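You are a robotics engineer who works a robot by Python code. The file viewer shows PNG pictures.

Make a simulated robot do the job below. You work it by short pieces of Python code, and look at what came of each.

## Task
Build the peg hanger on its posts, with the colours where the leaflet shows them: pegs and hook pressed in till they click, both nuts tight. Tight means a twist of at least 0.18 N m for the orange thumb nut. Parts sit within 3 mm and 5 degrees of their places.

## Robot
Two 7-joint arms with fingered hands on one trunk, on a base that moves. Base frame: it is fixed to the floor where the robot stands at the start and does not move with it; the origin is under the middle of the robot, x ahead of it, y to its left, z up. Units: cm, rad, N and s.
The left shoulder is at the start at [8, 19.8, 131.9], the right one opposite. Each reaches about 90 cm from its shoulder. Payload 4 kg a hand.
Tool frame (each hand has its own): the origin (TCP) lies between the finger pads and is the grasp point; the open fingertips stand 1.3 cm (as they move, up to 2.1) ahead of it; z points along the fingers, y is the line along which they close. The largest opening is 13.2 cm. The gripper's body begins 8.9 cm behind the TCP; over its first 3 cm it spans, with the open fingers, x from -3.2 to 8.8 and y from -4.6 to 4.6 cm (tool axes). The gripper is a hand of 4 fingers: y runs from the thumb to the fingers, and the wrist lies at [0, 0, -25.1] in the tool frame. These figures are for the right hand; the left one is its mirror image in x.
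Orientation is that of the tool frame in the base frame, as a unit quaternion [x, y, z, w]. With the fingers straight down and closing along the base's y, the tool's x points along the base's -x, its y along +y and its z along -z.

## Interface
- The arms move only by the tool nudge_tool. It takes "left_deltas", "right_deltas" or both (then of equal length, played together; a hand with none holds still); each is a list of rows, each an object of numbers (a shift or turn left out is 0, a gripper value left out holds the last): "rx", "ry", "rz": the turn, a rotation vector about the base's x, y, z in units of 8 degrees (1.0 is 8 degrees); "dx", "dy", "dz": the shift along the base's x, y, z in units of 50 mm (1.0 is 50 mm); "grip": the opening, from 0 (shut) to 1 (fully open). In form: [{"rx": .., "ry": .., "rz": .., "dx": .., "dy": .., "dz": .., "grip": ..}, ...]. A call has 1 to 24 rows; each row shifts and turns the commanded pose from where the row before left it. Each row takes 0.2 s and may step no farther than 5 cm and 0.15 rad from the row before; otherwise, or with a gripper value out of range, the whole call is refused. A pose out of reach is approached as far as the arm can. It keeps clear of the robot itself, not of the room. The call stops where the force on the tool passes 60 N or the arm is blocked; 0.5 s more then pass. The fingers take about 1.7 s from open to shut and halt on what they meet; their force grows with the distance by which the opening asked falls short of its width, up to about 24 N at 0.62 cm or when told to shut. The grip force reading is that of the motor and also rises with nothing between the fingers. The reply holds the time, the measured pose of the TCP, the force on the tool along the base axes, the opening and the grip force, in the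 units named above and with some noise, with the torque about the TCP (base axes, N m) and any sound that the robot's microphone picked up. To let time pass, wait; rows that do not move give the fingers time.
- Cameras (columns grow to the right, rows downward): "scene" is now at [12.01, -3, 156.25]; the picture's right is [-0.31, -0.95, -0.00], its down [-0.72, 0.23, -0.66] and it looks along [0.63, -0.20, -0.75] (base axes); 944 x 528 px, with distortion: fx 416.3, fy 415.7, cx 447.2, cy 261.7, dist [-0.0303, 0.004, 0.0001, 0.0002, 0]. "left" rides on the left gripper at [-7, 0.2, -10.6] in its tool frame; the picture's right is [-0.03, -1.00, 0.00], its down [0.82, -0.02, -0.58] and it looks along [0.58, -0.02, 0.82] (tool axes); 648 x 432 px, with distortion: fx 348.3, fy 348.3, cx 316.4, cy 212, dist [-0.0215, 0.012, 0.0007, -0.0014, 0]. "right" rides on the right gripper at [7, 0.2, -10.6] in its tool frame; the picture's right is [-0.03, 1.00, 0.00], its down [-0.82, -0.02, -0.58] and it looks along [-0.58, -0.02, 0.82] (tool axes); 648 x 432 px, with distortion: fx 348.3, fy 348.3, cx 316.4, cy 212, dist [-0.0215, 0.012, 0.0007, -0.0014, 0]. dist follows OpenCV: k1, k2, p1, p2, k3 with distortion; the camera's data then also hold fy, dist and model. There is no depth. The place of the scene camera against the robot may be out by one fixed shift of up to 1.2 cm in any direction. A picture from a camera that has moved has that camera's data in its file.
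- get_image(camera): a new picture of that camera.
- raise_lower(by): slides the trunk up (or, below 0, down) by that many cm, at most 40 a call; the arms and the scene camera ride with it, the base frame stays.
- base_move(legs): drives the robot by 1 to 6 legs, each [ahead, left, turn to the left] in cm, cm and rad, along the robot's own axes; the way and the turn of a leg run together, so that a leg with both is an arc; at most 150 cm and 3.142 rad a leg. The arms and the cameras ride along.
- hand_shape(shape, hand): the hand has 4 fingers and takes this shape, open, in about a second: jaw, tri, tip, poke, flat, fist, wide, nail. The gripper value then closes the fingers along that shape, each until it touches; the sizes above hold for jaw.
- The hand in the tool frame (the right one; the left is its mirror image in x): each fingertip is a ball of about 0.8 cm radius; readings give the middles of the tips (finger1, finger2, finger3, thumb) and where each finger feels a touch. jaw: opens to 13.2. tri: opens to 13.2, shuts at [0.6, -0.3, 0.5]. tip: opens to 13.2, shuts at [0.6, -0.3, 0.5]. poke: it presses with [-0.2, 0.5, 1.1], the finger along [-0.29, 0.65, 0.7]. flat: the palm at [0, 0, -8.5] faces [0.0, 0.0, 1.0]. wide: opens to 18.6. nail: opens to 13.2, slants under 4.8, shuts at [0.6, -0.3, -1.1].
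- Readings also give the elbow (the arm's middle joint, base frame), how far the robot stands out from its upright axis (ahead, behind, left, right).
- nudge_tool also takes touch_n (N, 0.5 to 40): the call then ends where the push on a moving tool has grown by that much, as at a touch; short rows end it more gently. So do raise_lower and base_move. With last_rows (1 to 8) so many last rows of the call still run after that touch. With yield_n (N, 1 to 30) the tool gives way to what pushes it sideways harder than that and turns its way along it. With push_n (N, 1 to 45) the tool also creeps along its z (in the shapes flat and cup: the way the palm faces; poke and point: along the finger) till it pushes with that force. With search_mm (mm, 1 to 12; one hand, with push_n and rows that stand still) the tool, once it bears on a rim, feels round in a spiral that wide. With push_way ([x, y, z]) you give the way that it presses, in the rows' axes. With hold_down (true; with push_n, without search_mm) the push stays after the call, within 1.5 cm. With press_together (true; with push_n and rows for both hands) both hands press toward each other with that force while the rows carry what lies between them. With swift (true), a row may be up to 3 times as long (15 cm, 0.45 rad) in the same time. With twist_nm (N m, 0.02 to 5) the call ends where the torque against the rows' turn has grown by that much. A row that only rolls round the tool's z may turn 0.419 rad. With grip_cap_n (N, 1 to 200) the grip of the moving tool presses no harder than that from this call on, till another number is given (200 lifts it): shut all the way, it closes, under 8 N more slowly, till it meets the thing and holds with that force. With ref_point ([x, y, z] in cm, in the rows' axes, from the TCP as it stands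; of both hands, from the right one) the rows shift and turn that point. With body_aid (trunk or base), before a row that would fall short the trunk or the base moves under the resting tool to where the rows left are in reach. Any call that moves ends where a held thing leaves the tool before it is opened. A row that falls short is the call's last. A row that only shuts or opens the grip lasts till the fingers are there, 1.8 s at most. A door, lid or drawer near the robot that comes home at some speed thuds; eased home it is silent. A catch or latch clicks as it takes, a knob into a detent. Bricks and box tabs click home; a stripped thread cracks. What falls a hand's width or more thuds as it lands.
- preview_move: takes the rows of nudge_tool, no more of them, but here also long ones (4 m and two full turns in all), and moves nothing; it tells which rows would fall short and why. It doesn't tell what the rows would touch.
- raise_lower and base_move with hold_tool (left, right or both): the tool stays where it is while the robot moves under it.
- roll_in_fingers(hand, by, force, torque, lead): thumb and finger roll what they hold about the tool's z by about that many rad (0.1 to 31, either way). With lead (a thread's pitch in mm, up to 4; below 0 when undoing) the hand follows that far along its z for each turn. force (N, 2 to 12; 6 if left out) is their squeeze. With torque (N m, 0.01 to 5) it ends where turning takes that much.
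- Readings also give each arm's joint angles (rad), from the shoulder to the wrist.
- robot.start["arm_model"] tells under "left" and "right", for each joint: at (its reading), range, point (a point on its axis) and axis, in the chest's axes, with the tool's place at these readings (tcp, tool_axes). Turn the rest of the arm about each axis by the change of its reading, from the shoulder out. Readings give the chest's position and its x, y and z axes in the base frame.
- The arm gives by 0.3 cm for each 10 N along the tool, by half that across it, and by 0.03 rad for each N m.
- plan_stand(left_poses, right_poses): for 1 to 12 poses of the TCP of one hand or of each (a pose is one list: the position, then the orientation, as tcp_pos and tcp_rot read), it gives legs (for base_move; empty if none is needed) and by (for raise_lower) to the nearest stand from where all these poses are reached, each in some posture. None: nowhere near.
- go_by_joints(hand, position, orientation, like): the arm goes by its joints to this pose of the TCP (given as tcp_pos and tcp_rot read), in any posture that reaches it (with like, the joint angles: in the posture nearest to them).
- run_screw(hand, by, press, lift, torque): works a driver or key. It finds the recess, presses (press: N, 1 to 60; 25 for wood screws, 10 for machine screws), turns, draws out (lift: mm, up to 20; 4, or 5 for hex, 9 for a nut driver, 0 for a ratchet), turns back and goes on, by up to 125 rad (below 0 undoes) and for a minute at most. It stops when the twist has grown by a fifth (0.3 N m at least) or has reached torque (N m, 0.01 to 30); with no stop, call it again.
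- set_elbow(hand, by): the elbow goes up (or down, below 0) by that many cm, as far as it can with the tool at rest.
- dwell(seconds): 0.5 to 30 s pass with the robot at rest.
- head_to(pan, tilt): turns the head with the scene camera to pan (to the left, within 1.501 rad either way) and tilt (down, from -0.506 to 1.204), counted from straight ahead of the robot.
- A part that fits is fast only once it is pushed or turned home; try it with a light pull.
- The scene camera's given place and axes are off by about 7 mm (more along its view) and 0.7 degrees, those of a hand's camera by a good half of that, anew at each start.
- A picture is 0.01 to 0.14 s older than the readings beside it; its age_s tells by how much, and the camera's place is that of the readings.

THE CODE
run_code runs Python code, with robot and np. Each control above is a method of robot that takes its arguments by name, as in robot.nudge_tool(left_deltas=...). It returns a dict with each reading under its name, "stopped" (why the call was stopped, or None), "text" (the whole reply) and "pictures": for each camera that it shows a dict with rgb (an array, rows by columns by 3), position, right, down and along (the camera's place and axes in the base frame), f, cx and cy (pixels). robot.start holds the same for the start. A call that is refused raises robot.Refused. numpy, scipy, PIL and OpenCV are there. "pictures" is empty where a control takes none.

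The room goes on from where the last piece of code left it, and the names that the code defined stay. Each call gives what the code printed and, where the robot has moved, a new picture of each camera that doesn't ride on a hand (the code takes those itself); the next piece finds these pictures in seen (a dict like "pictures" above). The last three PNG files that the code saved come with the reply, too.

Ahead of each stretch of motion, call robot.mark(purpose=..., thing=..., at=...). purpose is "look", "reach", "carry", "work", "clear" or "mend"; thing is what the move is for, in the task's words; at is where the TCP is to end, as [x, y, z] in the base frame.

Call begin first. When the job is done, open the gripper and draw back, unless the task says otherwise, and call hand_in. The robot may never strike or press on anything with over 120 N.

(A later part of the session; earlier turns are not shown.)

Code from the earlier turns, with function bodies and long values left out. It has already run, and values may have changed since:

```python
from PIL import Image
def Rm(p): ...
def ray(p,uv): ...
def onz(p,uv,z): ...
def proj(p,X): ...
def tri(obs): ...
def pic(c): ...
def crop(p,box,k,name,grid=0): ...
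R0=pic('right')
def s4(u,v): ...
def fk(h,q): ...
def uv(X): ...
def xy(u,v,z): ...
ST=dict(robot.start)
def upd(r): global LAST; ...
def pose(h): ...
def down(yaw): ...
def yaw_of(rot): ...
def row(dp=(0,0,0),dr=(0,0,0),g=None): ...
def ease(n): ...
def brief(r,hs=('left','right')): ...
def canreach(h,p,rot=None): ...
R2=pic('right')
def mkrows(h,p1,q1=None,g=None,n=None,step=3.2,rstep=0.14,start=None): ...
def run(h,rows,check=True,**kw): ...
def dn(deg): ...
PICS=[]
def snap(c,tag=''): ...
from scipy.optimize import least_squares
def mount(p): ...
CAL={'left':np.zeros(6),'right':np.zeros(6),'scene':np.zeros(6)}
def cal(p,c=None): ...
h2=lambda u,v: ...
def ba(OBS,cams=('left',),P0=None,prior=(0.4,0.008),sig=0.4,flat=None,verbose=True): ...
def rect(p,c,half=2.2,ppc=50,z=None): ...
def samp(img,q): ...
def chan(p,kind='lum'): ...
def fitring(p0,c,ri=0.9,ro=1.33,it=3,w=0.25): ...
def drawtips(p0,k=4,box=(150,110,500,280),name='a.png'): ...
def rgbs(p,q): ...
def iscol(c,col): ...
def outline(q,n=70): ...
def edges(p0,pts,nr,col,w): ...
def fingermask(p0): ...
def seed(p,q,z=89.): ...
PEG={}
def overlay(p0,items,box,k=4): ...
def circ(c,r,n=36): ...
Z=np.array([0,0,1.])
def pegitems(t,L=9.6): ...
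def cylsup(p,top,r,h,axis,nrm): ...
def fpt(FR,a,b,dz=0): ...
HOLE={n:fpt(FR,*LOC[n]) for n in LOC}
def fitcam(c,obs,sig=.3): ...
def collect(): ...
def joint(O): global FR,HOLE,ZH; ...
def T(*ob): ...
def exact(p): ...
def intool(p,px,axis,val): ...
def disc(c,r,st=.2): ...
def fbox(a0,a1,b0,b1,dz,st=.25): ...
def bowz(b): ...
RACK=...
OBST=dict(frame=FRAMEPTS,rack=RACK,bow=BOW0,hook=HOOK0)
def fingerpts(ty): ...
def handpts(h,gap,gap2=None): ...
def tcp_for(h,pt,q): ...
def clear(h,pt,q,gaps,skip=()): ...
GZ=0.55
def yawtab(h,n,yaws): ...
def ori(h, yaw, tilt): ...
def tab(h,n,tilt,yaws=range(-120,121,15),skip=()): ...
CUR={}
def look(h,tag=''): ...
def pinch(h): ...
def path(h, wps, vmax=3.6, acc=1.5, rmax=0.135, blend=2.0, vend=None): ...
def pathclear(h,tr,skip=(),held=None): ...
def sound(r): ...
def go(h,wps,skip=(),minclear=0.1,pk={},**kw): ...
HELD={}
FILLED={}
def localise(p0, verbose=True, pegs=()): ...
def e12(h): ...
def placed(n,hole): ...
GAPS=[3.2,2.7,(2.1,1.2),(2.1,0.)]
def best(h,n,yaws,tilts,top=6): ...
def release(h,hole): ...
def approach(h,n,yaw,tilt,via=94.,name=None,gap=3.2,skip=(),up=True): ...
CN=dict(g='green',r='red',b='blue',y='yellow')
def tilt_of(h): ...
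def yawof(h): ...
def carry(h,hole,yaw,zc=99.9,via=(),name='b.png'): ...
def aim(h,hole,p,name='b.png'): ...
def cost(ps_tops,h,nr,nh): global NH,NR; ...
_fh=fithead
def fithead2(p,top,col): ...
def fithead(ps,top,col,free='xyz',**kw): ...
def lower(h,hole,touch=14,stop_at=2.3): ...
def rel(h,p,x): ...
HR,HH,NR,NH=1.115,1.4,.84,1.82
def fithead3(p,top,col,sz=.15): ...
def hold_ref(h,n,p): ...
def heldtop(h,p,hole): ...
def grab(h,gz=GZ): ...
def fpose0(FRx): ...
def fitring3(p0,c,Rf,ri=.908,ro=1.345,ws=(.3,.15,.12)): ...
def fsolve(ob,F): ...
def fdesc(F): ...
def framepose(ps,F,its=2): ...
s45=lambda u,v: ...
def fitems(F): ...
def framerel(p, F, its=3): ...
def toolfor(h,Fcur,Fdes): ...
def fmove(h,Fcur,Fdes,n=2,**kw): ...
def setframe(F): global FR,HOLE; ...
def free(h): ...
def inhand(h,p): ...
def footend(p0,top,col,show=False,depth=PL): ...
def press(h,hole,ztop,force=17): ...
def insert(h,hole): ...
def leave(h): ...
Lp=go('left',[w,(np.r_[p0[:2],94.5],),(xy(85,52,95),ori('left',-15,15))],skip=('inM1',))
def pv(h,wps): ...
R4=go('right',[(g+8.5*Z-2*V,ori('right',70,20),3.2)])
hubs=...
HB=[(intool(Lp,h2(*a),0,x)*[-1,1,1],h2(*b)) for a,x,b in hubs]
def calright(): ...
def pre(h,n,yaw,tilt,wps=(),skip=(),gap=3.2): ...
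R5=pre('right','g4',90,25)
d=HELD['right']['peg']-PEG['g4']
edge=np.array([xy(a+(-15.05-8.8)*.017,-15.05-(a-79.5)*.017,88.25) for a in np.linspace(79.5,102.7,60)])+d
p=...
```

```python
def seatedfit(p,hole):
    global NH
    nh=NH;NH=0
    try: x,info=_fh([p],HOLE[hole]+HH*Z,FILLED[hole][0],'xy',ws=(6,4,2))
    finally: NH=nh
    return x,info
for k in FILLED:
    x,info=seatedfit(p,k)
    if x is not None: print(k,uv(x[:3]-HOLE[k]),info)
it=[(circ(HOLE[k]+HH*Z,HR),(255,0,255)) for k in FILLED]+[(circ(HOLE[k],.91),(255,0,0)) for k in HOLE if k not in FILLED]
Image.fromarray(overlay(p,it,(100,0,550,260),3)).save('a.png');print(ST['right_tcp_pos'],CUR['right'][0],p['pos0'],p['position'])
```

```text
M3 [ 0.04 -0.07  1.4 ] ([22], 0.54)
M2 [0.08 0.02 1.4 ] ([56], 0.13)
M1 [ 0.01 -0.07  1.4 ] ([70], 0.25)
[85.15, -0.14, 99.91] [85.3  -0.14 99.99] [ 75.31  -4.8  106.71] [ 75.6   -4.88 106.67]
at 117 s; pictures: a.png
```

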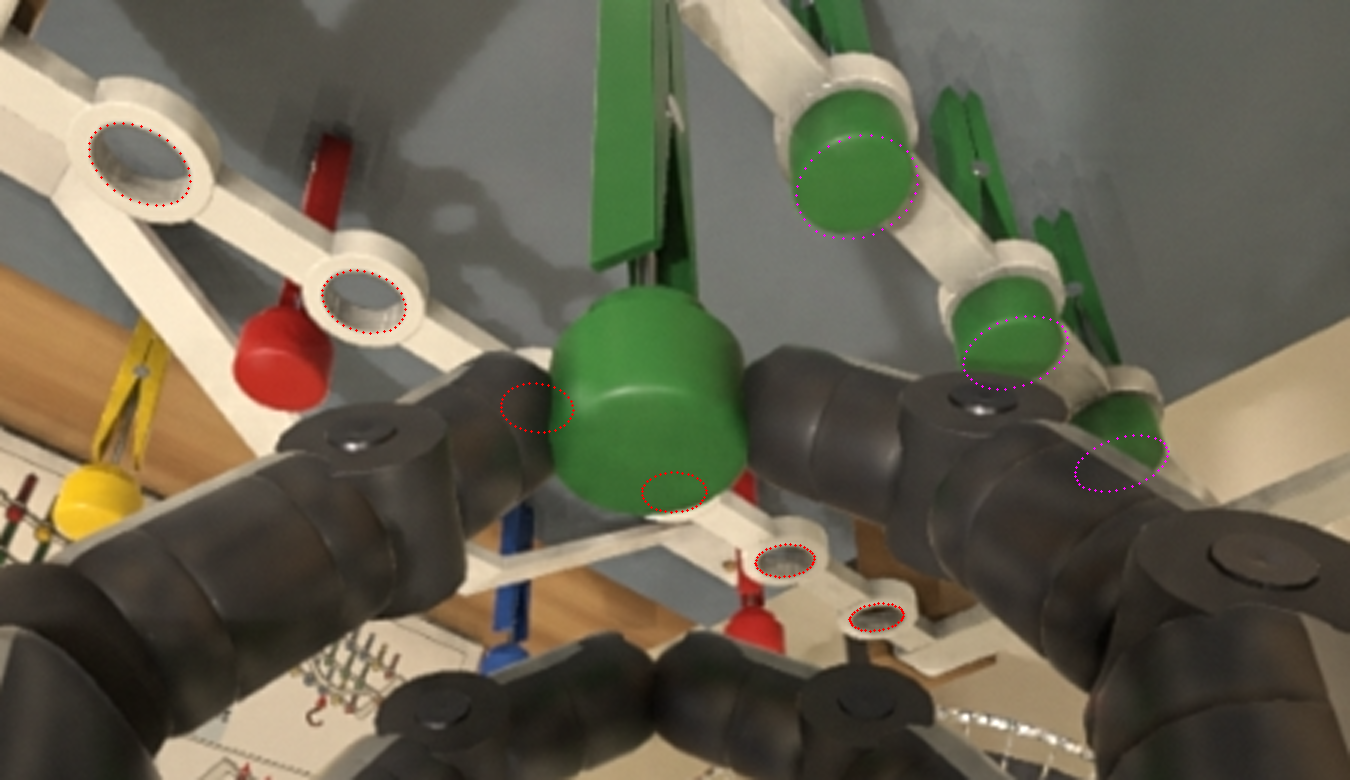

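```python
def localise(p0,verbose=True,pegs=()):
    if 'pos0' not in p0: p0['pos0']=np.array(p0['position'],float)
    for it in range(2):
        p=cal(p0);ob=[]
        for n,X in HOLE.items():
            if n in FILLED: X=X+HH*Z
            q=proj(p,X)
            if (X-p['position'])@p['along']<3 or not(10<q[0]<638 and 5<q[1]<425) or fingermask(p0)[int(q[1]),int(q[0])]: continue
            if n in FILLED:
                x,info=seatedfit(p0,n)
                if x is not None and info[0][0]>45 and info[1]<.45: ob.append((n.lower(),X,proj(p,x[:3]),.7))
                continue
            c,info=fitring(p0,X,ri=.908,ro=1.345,it=2,w=.3 if it==0 else .15)
            if c is not None and info[2]>55 and info[3]<.012 and abs(info[0]-.908)<.025 and abs(info[1]-1.345)<.03: ob.append((n,X,proj(p,c),.25))
        if not ob: 
            if verbose: print('  no landmarks')
            return None
        def f(d):
            pp=dict(p0);pp['position']=p0['pos0']+d;pp=cal(pp)
            return np.r_[np.concatenate([(proj(pp,X)-q)/s for n,X,q,s in ob]),d/.12]
        s=least_squares(f,np.zeros(3),loss='soft_l1');p0['position']=p0['pos0']+s.x;p0['tcp']=exact(p0)
    sd=np.sqrt(np.diag(np.linalg.inv(s.jac.T@s.jac)))
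    if verbose: print('  loc',[o[0] for o in ob],uv(s.x),'sd',sd,'res',round(float(np.abs(s.fun[:-3]).max()),2))
    return s.x
def inhand(h,p):
    H=HELD[h];t,q=p['tcp'];top=t+q.apply(H['top']);col=H['n'][0]
    x,info=fithead3(p,top,col,.1)
    if x is not None: top=x[:3]
    fe=footend(p,top,col);off=-min(fe['wid'],1.4)/2.2;foot=fe['f']+(fe['end']-off)*fe['e1']+fe['lat']*fe['e2']
    if fe['cut']: foot=fe['f']+np.clip(fe['lat'],-.08,.08)*fe['e2']
    H['top']=q.inv().apply(top-t);H['foot']=q.inv().apply(foot-t);H['lean']=np.linalg.norm((foot-top)[:2]);H['cut']=fe['cut']
    print(' inhand top-pinch',rel(h,p,top),'foot-top',np.round([(foot-top)@fe['e1'],(foot-top)@fe['e2']],2),info,'wid',round(fe['wid'],2),'cut' if fe['cut'] else '')
    return top,foot
p=aim('right','M0',p)
print(insert('right','M0'))
```

```text
loc ['F0', 'F1', 'F4', 'N4', 'F5', 'm1', 'm2'] [ 0.33  0.02 -0.1 ] sd [0.01 0.01 0.02] res 4.89
 inhand top-pinch [-0.05 -0.07  0.57] foot-top [-0.   -0.08] ([41], 35.3) wid 0.92 cut
 top-hole [ 0.31 -0.11 10.66] foot-hole [ 0.31 -0.19  1.46]
  loc ['F0', 'M0'] [0.09 0.16 0.19] sd [0.02 0.01 0.02] res 0.43
lower 120.6 None [0.6, -0.8, 6.4] None
  top-hole e1,e2,z [-0.11  0.19  3.77] top-pinch [-0.06 -0.08  0.7 ] ([41], 32.5)
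 over [-0.08 -0.19  4.82] gap 0.02 None [-0.3, -0.4, -0.3]
 press 127.0 HEARD snap | stopped in row 7 (right hand): the force [1.1, 1.4, 2.3] [-0.04 -0.12  2.14] [[1.8, 0.49, 0.56], [1.87, -0.41, 0.52]] gf 23.9
True
at 127 s; pictures: scene, b.png, a.png
```

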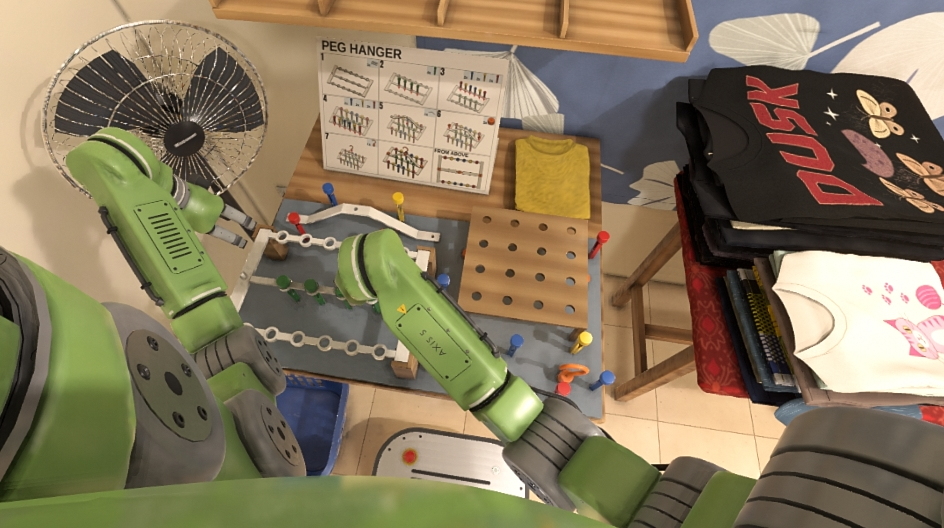

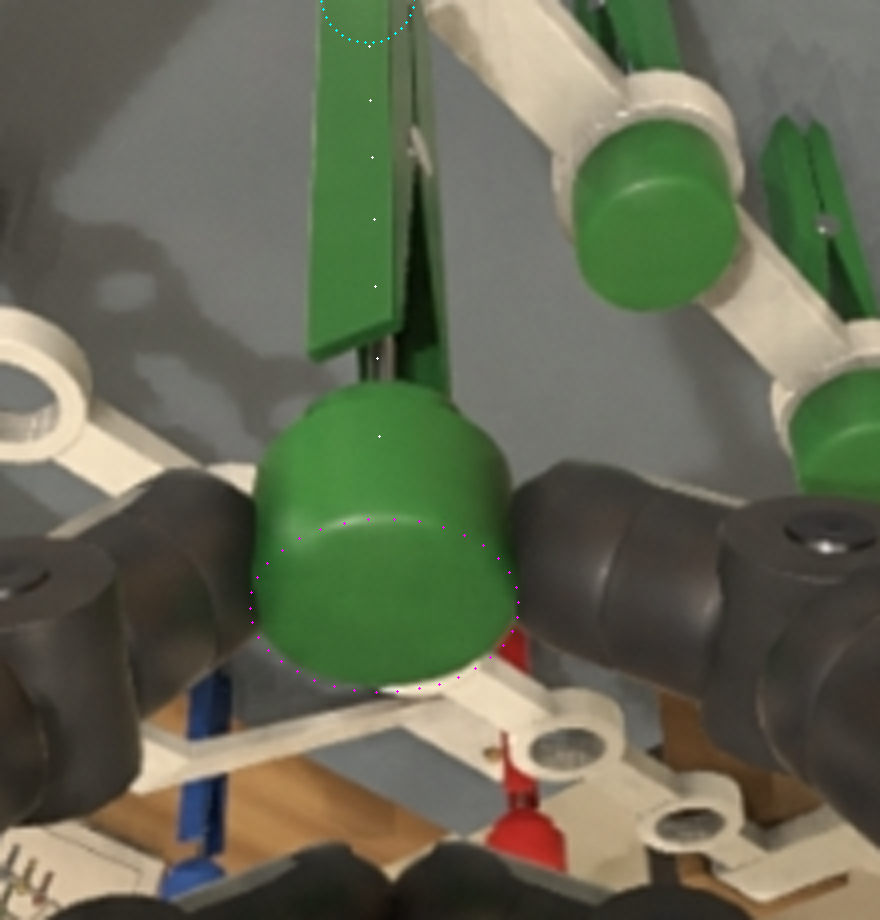

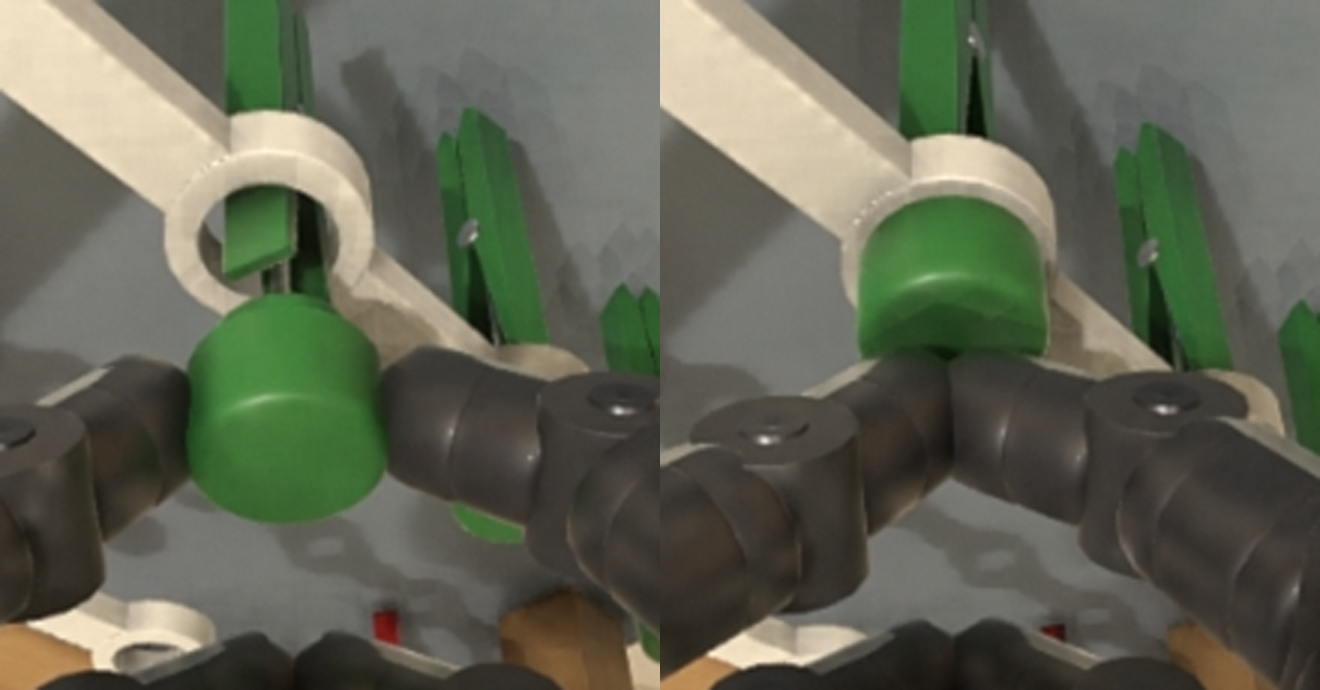

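```python
def ytab(h,n,tilt,yaws=range(-120,121,10),m=.25): print(n,tilt,' '.join('%d:%.1f%s'%(y,c[0],str(c[1])[:2]) for y in yaws for c in [clear(h,PEG[n]-GZ*Z,ori(h,y,tilt),GAPS,skip=(n,))] if c[0]>m))
OBST['rack']=RACK-np.array([0,0,.1])
for n in('b2','y2','r4','b3'):
    for t_ in(15,20,25): ytab('right',n,t_)
```

```text
b2 15 
b2 20 -120:0.3ra -110:0.3ra -100:0.3ra -90:0.3ra -80:0.3ra -70:0.3ra -60:0.3ra
b2 25 -120:0.4fr -110:0.6ra -100:0.6ra -90:0.6ra -80:0.6ra -70:0.6fr -60:0.4fr
y2 15 -90:0.7y3 -80:1.0y3 -70:0.6y3 -60:0.4y3 -50:0.4y3 -40:0.6y3 -30:1.0y3 -20:1.5y3 -10:1.8ra 0:1.8ra 10:1.5ra 20:1.3ra 30:1.2ra 40:1.2ra 50:1.5ra 60:1.8ra 70:1.9y3 80:1.3y3 90:0.8y3 100:0.5y3 110:0.3y3 120:0.4y3
y2 20 -100:0.4y3 -90:0.9y3 -80:1.1y3 -70:0.6y3 -60:0.3y3 -50:0.3y3 -40:0.5y3 -30:0.8y3 -20:1.4y3 -10:1.9y3 0:2.0ra 10:1.7ra 20:1.5ra 30:1.4ra 40:1.4ra 50:1.7ra 60:2.0ra 70:1.8y3 80:1.2y3 90:0.7y3 100:0.4y3 110:0.3y3 120:0.4y3
y2 25 -120:0.4y3 -110:0.4y3 -100:0.6y3 -90:1.0y3 -80:1.1y3 -70:0.6y3 -60:0.3y3 -40:0.3y3 -30:0.7y3 -20:1.2y3 -10:1.8y3 0:2.2ra 10:1.9ra 20:1.7ra 30:1.6ra 40:1.6ra 50:1.9ra 60:2.2y3 70:1.6y3 80:1.0y3 90:0.6y3 100:0.3y3 120:0.4y3
r4 15 -120:0.7ra -110:1.1ra -100:1.5ra -90:1.9ra -80:1.4ra -70:1.0ra -60:0.7ra -50:0.3ra
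r4 20 -120:0.6ra -110:0.9ra -100:1.4ra -90:1.8ra -80:1.3ra -70:0.9ra -60:0.6ra -50:0.3ra 40:0.3ra 50:0.3ra 60:0.3ra 70:0.3ra 80:0.3ra 90:0.3ra 100:0.3ra 110:0.3ra 120:0.3ra
r4 25 -120:0.5ra -110:0.8ra -100:1.2ra -90:1.7ra -80:1.2ra -70:0.8ra -60:0.5ra 40:0.3ra 50:0.6ra 60:0.6ra 70:0.6ra 80:0.6ra 90:0.6ra 100:0.6ra 110:0.6ra 120:0.6ra
b3 15 -120:0.7ra -110:0.7ra -100:0.6ra -90:0.6ra -80:0.7ra -70:0.4ra 0:0.4ra 70:0.4ra 80:0.7ra 90:0.6ra 100:0.6ra 110:0.7ra 120:0.7ra
b3 20 -120:0.7ra -110:0.6ra -100:0.6ra -90:0.6ra -80:0.7ra -70:0.6ra -60:0.5ra -50:0.4ra -40:0.3ra -30:0.3ra -20:0.4ra -10:0.5ra 0:0.7ra 10:0.5ra 20:0.4ra 30:0.3ra 40:0.3ra 50:0.4ra 60:0.5ra 70:0.7ra 80:0.6ra 90:0.6ra 100:0.6ra 110:0.6ra 120:0.7ra
b3 25 -120:0.6ra -110:0.5ra -100:0.5ra -90:0.5ra -80:0.6ra -70:0.8ra -60:0.7ra -50:0.7ra -40:0.7ra -30:0.7ra -20:0.7ra -10:0.8ra 0:0.9ra 10:0.8ra 20:0.7ra 30:0.7ra 40:0.7ra 50:0.7ra 60:0.8ra 70:0.7ra 80:0.6ra 90:0.5ra 100:0.5ra 110:0.5ra 120:0.6ra
at 127 s; pictures: none, as the robot has not moved
```

```python
def pvcycle(h,n,yaw,tilt,hole,yaw2,dz=0):
    g=PEG[n]-GZ*Z-dz*Z;q=ori(h,yaw,tilt);q2=ori(h,yaw2,tilt);m=HOLE[hole]-dz*Z;p0=pinch(h)
    t0,q0=CUR[h];rows=[];
    for pt,qq in [(np.r_[p0[:2],94-dz],q0),(g+6*Z,q),(g,q),(g+11.8*Z,q),(m+11.3*Z,q2),(m+2*Z,q2)]:
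        t1=tcp_for(h,pt,qq);rows.append(row(t1-t0,(qq*q0.inv()).as_rotvec()));t0,q0=t1,qq
    print(n,hole,dz,robot.preview_move(**{h+'_deltas':rows})['text'].split('\n')[0])
for dz in (0,5):
    pvcycle('right','y2',55,15,'F1',40,dz);pvcycle('right','b3',72,20,'F2',40,dz);pvcycle('right','r4',70,24,'F0',40,dz);pvcycle('right','r4',-85,8,'F0',-30,dz)
```

```text
y2 F1 0 every row is in reach
b3 F2 0 every row is in reach
r4 F0 0 every row is in reach
r4 F0 0 every row is in reach
y2 F1 5 every row is in reach
b3 F2 5 every row is in reach
r4 F0 5 right hand would fall short: row 3 (row 3: joint 5 at its end (1 is at the shoulder); short by 2.0 cm and 0.0 rad; another posture of the arm reaches the last pose; with body_aid the robot looks for a place from which the rows are in reach)
r4 F0 5 every row is in reach
at 127 s; pictures: scene
```

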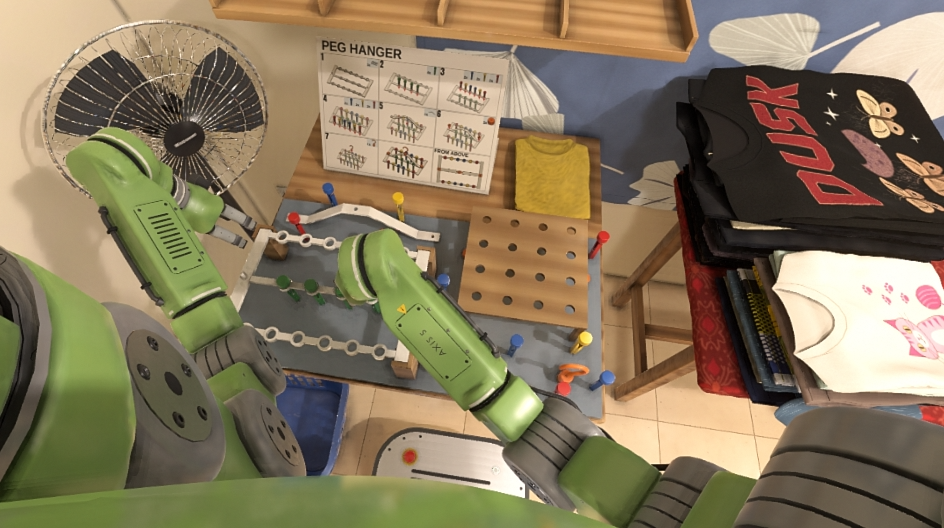

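```python
def fetch(h,n,yaw,tilt,hole,yaw2,frm=None,via=(),cvia=(),zt=93.6):
    g=PEG[n]-GZ*Z;p0=pinch(h);w=[]
    if frm: w=[leave(h),(np.r_[p0[:2],zt],)]
    w+=list(via)+[(np.r_[g[:2],zt],ori(h,yaw,tilt),3.2)]
    p=pre(h,n,yaw,tilt,w,skip=('in'+frm,) if frm else ());a=np.array(Image.open('a.png').resize((620,600)))
    if not HELD[h]['sure']: print('NOT SURE');return False
    p=grab(h);b=crop(p,(220,0,440,230),600/230,None)[:600];Image.fromarray(np.hstack([a,b])).save('a.png')
    if not HELD[h]['ok']: print('BAD GRASP');return False
    carry(h,hole,yaw2,via=cvia);return True
print(fetch('right','y2',55,15,'F1',40,frm='M0'))
```

```text
go right 9 rows; clear (1.4, 'frame') t 129.1 stop None pinch [73.47  8.91 90.64] err [-0.03  0.02 -0.01] F [-0.2, -0.6, -0.8] gap 3.18 []
  loc ['F2', 'F4', 'm1', 'm2'] [0.12 0.07 0.14] sd [0.09 0.08 0.04] res 0.71
  fit ([59], 49.3)
 peg seen [73.55  8.63 88.8 ] vs [ 0.04 -0.27  0.2 ] clear (1.66, 'rack')
grab None gap 1.72 gf 14.8 F [0.4, -0.1, 0.5] [[1.69, 1.12, 0.41], None, None, [1.9, -1.14, 0.46]] top-pinch [ 0.1  -0.04  0.49] ([36], 32.5)
go right 13 rows; clear (1.86, 'rack') t 135.2 stop None pinch [89.62 25.97 98.62] err [-0.25 -0.02  0.15] F [-0.5, -0.1, 0.0] gap 1.53 ['right_touch: [[1.86, 1.13, 0.62], -, -, [1.77, -1.14, 0.55]]']
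  loc ['F1', 'F2', 'F3'] [ 0.3   0.19 -0.08] sd [0.02 0.02 0.05] res 0.64
 inhand top-pinch [ 0.13 -0.04  0.34] foot-top [ 0.06 -0.  ] ([42], 34.6) wid 1.36 
 top-hole [ 0.28  0.06 10.25] foot-hole [0.34 0.06 1.05]
True
at 135 s; pictures: scene, a.png, b.png
```

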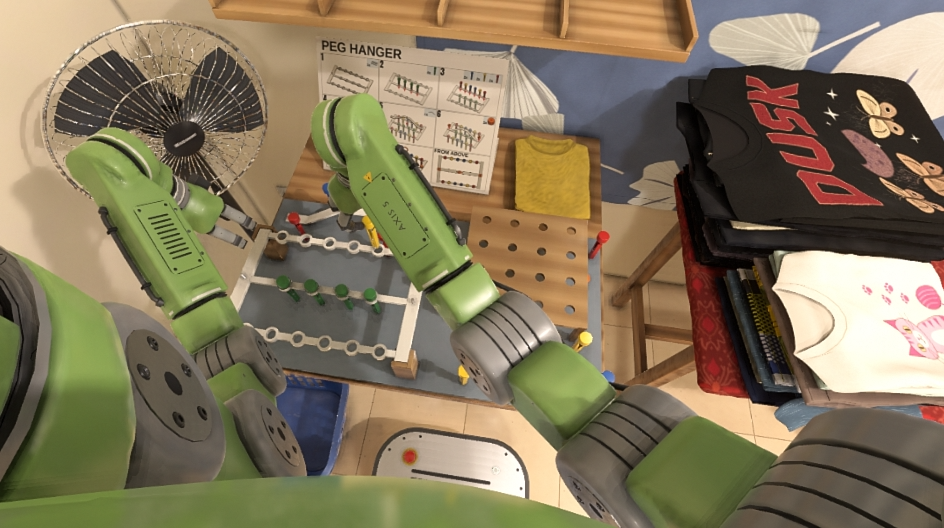

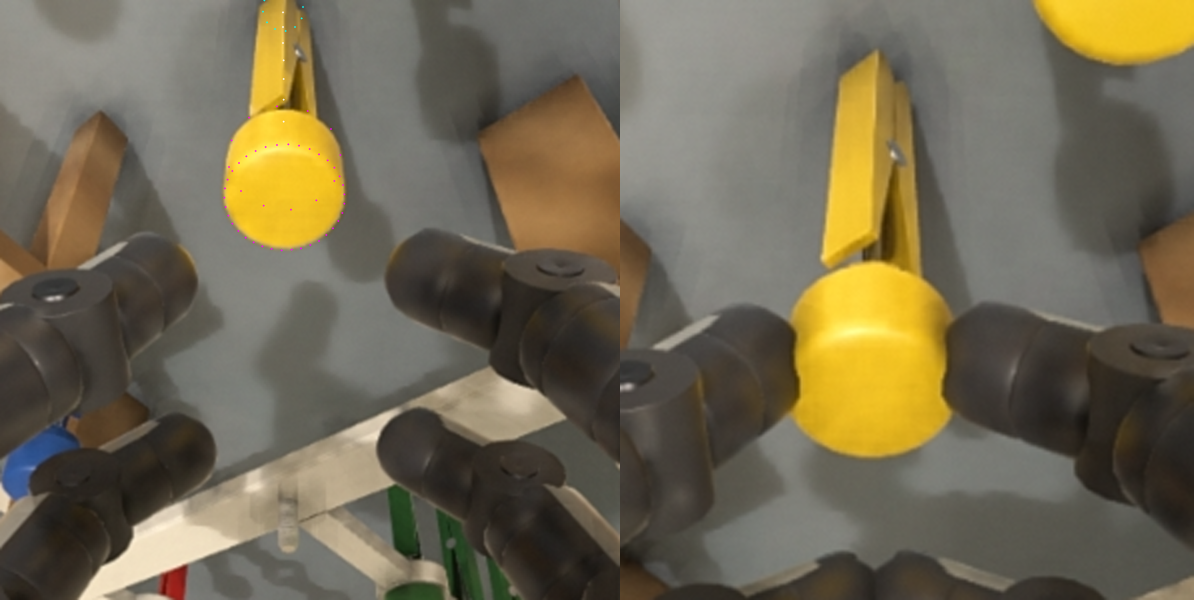

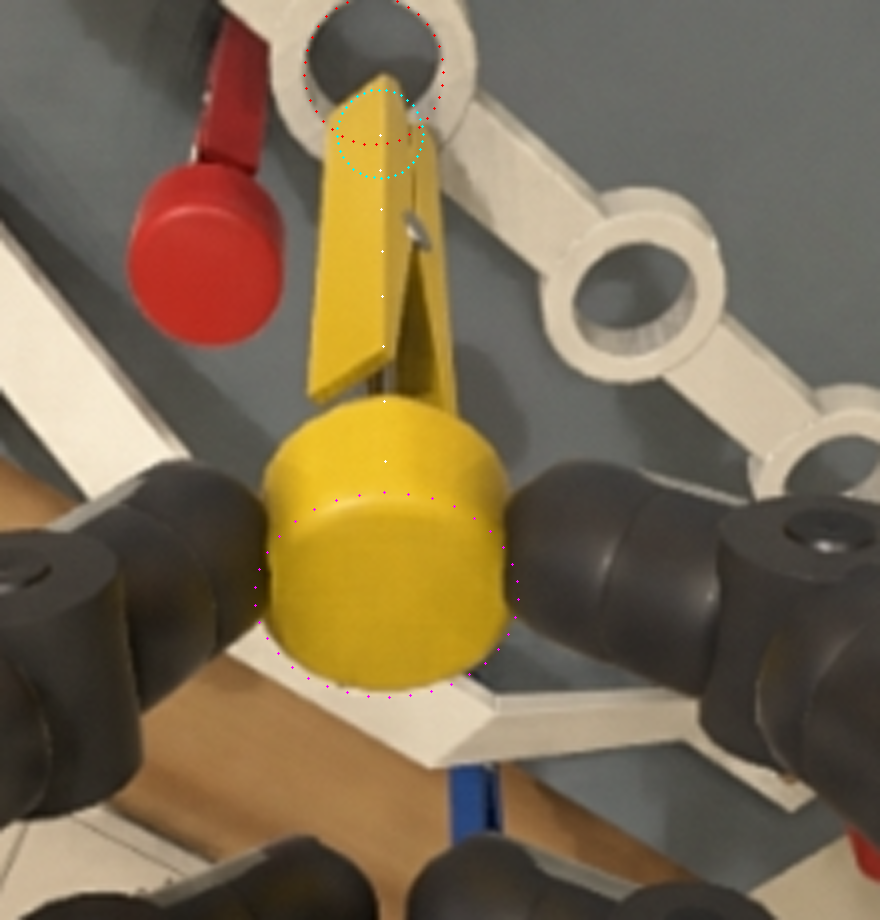

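```python
print(insert('right','F1'))
```

```text
loc ['F0', 'F1'] [0.2  0.22 0.06] sd [0.02 0.01 0.03] res 0.08
lower 138.5 None [-0.6, -0.2, 6.5] None
  top-hole e1,e2,z [ 0.06 -0.02  3.75] top-pinch [ 0.19 -0.05  0.53] ([37], 34.9)
 over [-0.19 -0.17  4.85] gap 0.04 None [0.7, -0.8, -0.1]
 press 144.7 HEARD snap |  [-1.5, 0.0, 17.0] [-0.17 -0.08  2.27] [[1.82, 0.47, 0.47], [1.89, -0.37, 0.52]] gf 24.0
True
at 145 s; pictures: scene, a.png
```

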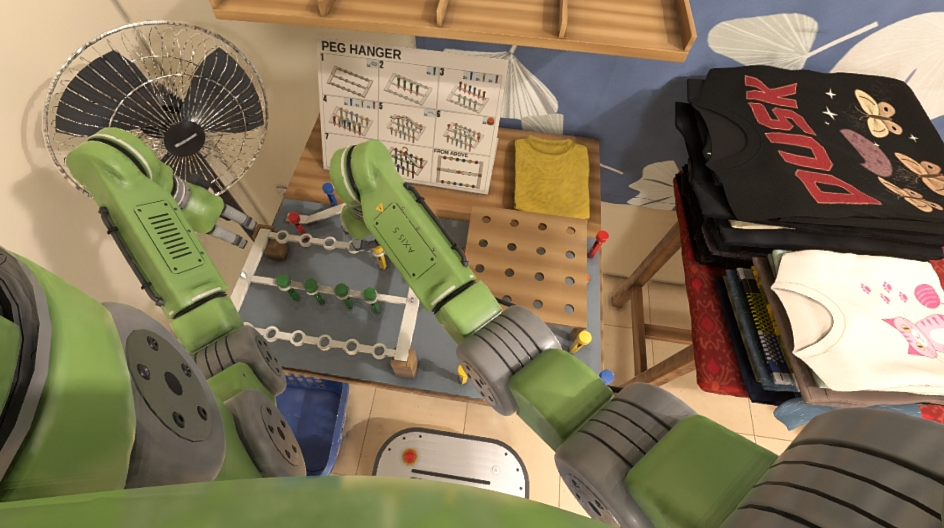

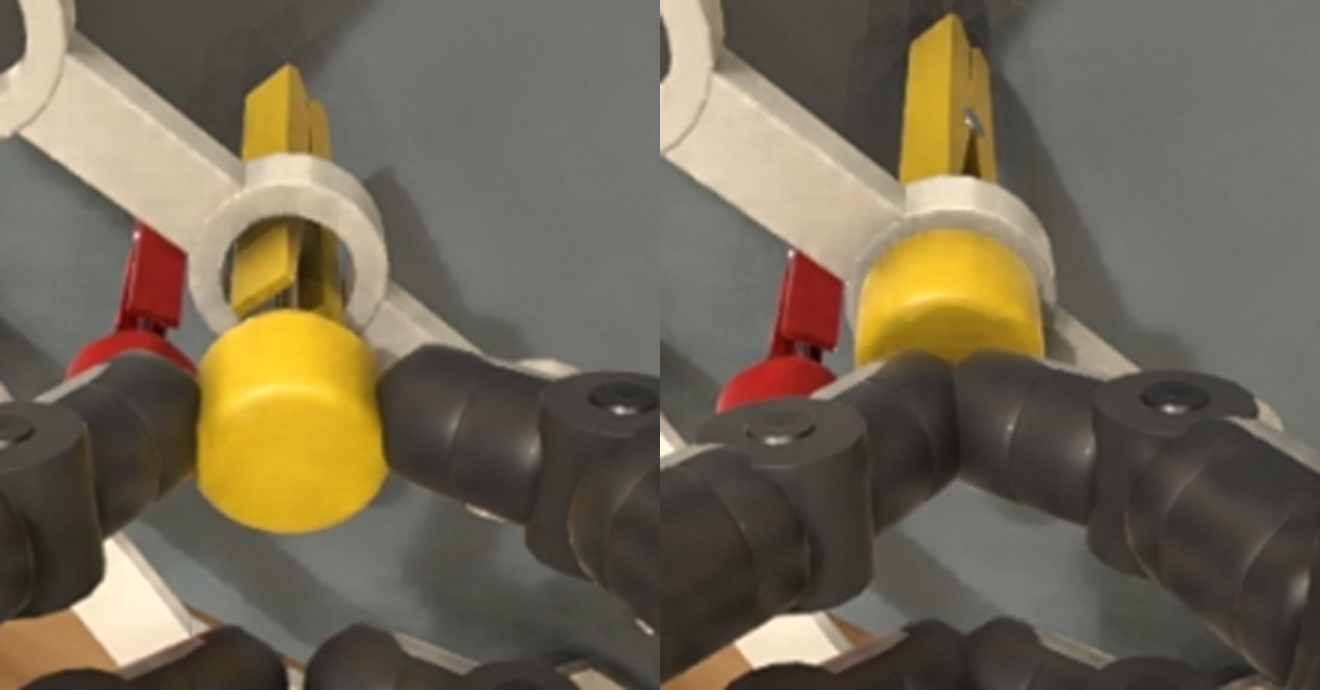

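```python
def leave(h):
    tp=np.array(ST[h+'_fingertips']);assert tp[0,1]-tp[3,1]<1.5 or LAST.get(h+'_touch') is None,'may be pinching'
    CUR[h]=(CUR[h][0]-max(ST[h+'_force'][2]-2,0)*.05*Z,CUR[h][1])
    p0=pinch(h);return (np.r_[p0[:2],max(p0[2]+1.6,92.3)],None,3.2)
print(fetch('right','b3',72,20,'F2',40,frm='F1'))
```

```text
go right 14 rows; clear (0.79, 'frame') t 147.9 stop None pinch [75.04 -2.49 90.29] err [ 0.05 -0.09 -0.36] F [0.5, -0.1, -0.2] gap 3.15 []
  loc ['F0', 'f1', 'm0'] [0.18 0.03 0.09] sd [0.11 0.1  0.05] res 1.06
  fit ([64], 54.9)
 peg seen [75.17 -2.49 88.68] vs [ 0.18 -0.09  0.08] clear (0.72, 'rack')
grab None gap 1.67 gf 12.9 F [0.2, 0.3, -0.4] [[1.72, 1.19, 0.46], None, None, [1.85, -1.06, 0.49]] top-pinch [0.04 0.03 0.62] ([42], 37.5)
go right 17 rows; clear (0.71, 'rack') t 154.0 stop None pinch [89.79 31.08 98.63] err [-0.17  0.09  0.16] F [0.3, -0.2, 0.3] gap 1.5 ['right_touch: [[1.84, 1.22, 0.57], -, -, [1.88, -0.93, 0.53]]']
  loc ['F3', 'F4'] [0.25 0.15 0.  ] sd [0.04 0.04 0.08] res 0.35
 inhand top-pinch [0.07 0.02 0.5 ] foot-top [-0.08  0.14] ([43], 32.9) wid 0.96 
 top-hole [ 0.28  0.15 10.51] foot-hole [0.2  0.29 1.31]
True
at 154 s; pictures: scene, a.png, b.png
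```

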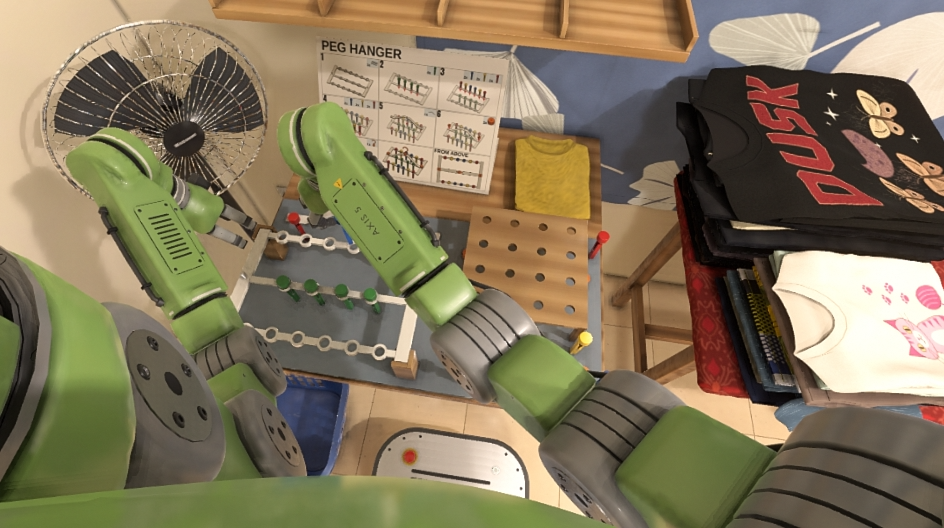

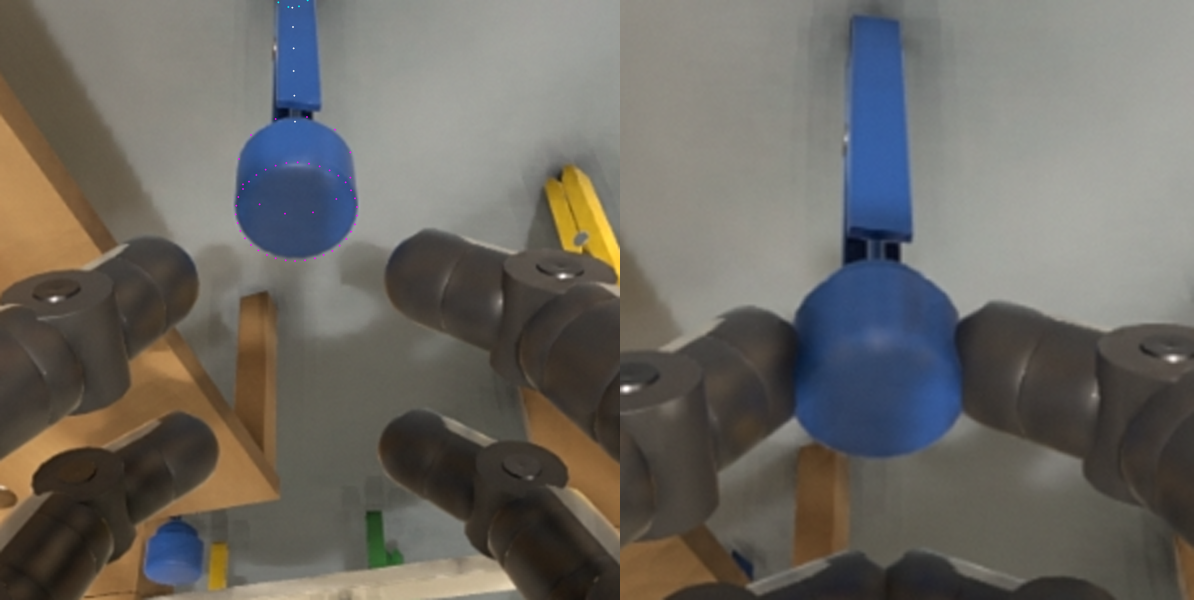

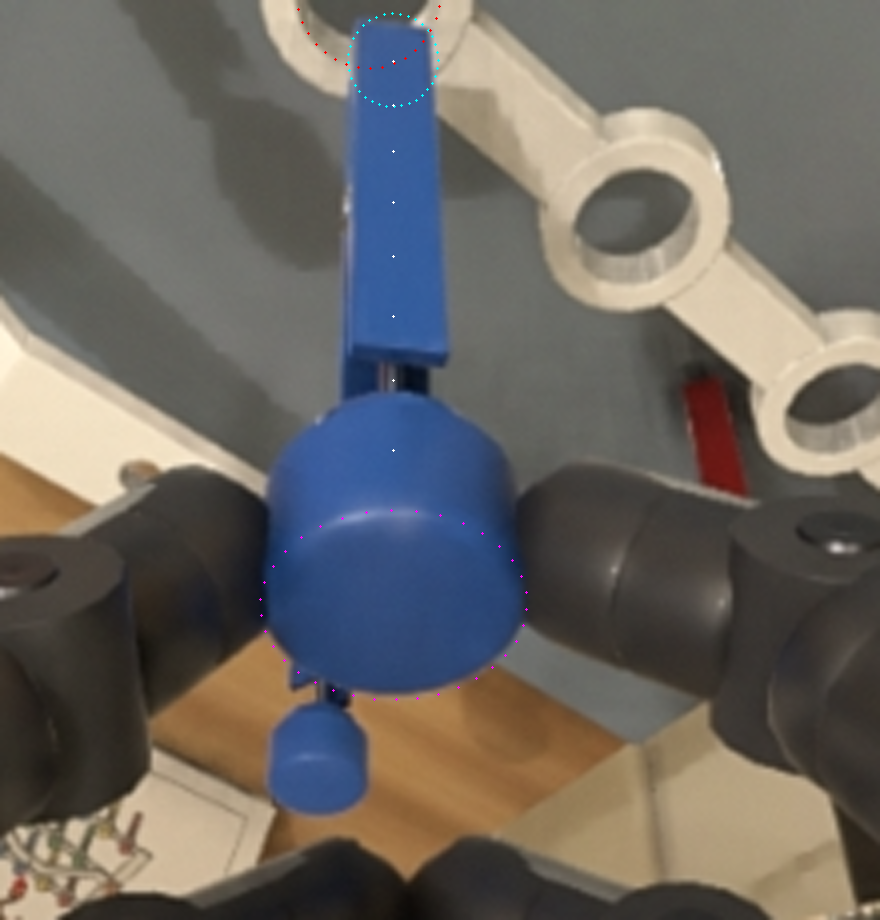

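```python
ok=insert('right','F2');print(ok);Image.open('a.png').save('c.png')
if ok: print(fetch('right','r4',62,24,'F0',40,frm='F2'))
```

```text
loc ['F2'] [0.01 0.08 0.04] sd [0.07 0.03 0.11] res 0.04
lower 157.3 None [0.4, -0.3, 6.2] None
  top-hole e1,e2,z [-0.   -0.07  3.81] top-pinch [0.03 0.02 0.67] ([41], 36.1)
 over [-0.11 -0.14  4.85] gap 0.0 None [-0.1, 0.1, -0.2]
 press 163.4 HEARD snap |  [-2.2, 0.7, 16.1] [-0.14 -0.01  2.17] [[1.75, 0.64, 0.41], [1.75, -0.35, 0.46]] gf 23.8
True
go right 19 rows; clear (0.74, 'frame') t 167.5 stop None pinch [ 99.21 -18.66  90.34] err [ 0.05 -0.21 -0.31] F [0.2, -0.3, 0.6] gap 3.2 []
  no landmarks
  fit ([60], 50.3)
 peg seen [ 99.23 -18.82  88.6 ] vs [ 0.08 -0.38 -0.01] clear (0.57, 'rack')
grab None gap 1.68 gf 13.3 F [0.4, 0.3, -0.1] [[1.78, 1.07, 0.54], None, None, [1.73, -1.03, 0.5]] top-pinch [ 0.1  -0.09  0.63] ([40], 33.6)
go right 18 rows; clear (0.57, 'rack') t 174.6 stop None pinch [89.84 20.93 98.35] err [ 0.05 -0.06 -0.12] F [-0.3, -1.0, -0.4] gap 1.59 ['right_touch: [[1.75, 1.11, 0.61], -, -, [1.79, -1.04, 0.58]]']
  loc ['f1', 'f2', 'F3'] [0.24 0.31 0.02] sd [0.06 0.08 0.09] res 1.11
 inhand top-pinch [ 0.25 -0.1   0.42] foot-top [-0.    0.08] ([40], 35.1) wid 1.92 cut
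 top-hole [ 0.62 -0.1  10.17] foot-hole [ 0.63 -0.02  0.97]
True
at 175 s; pictures: scene, c.png, a.png, b.png
```

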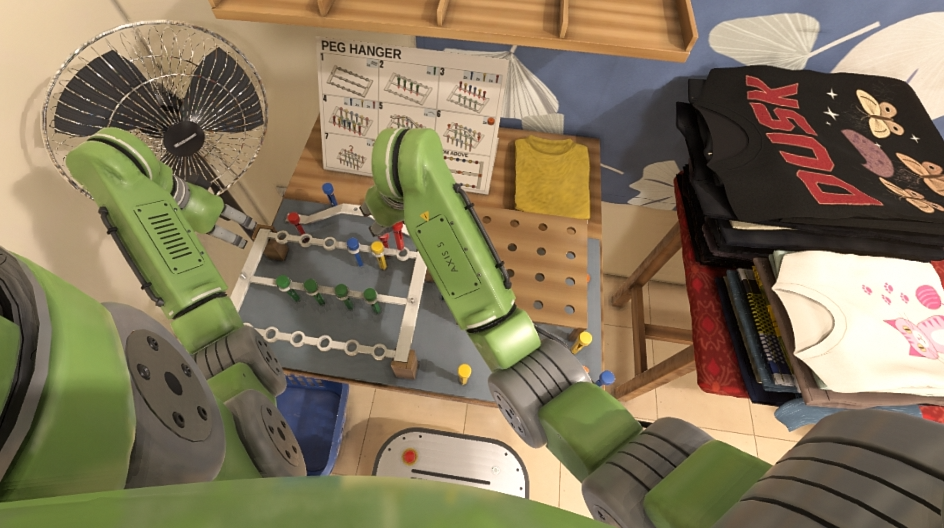

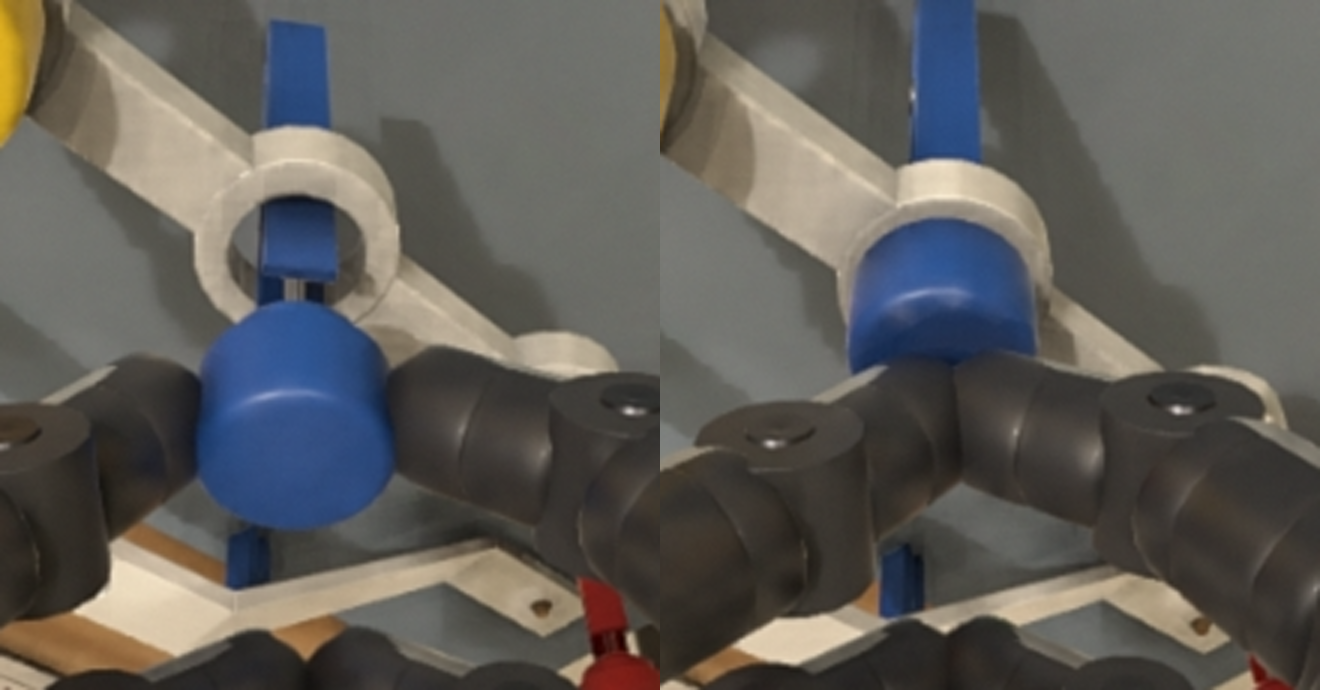

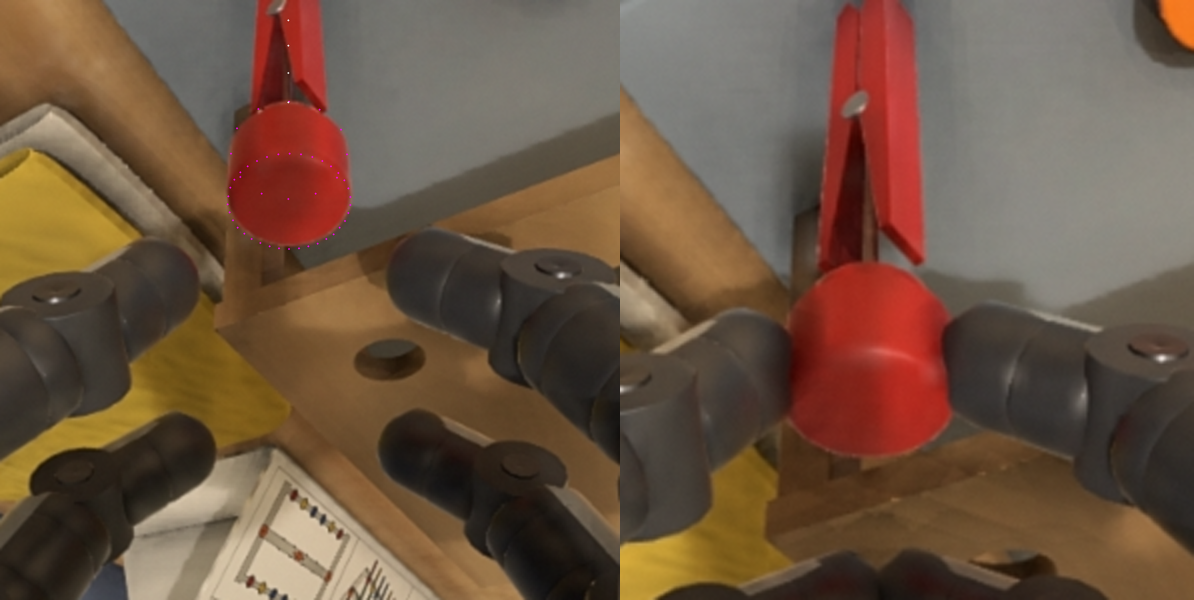

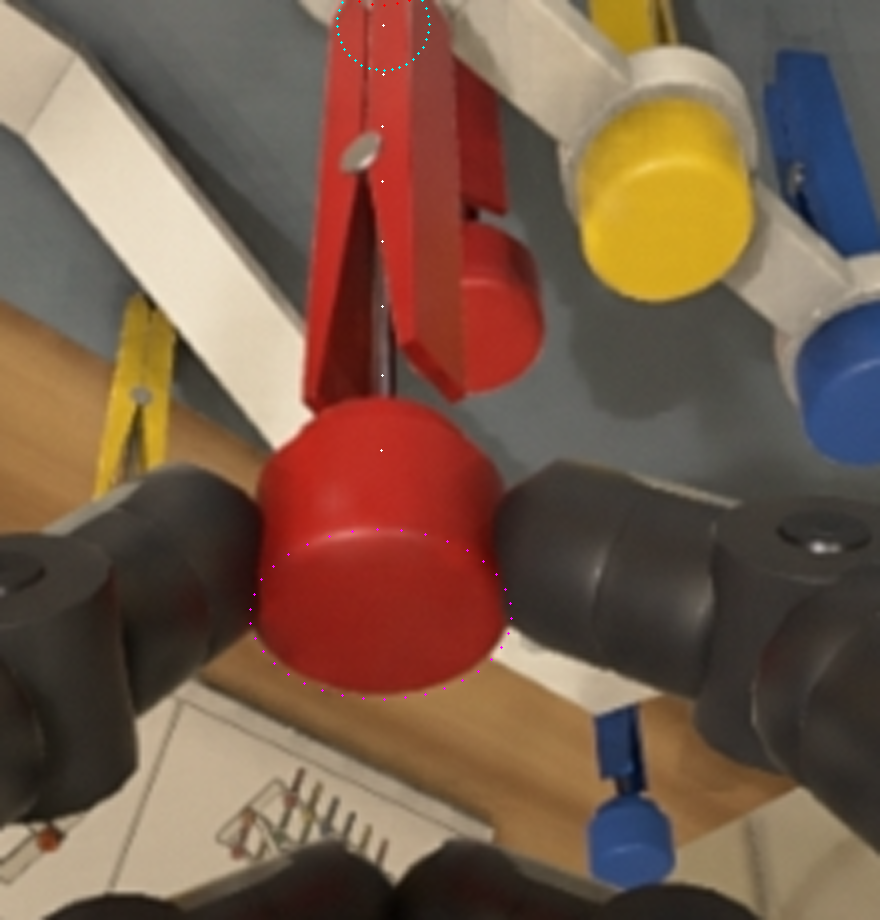

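```python
p=[x for x in PICS if x['cam']=='right'][-1]
a=overlay(p,[(circ(HOLE['F0'],1.345,80),(255,0,0)),(circ(HOLE['F1'],1.345,80),(255,0,0))],(270,0,420,80),8)
Sx=snap('scene');t_,f_=HELD['right']['wtop'],HELD['right']['wfoot'];c_=proj(cal(Sx),f_)
b=overlay(Sx,[(np.linspace(t_,f_,10),(0,255,255)),(circ(f_,.55,10),(0,255,0)),(circ(HOLE['F0'],.91,14),(0,0,255))],(c_[0]-50,c_[1]-35,c_[0]+50,c_[1]+20),12)
Image.fromarray(np.vstack([a,b[:,:1200]])).save('a.png')
```

```text
at 175 s; pictures: a.png
```

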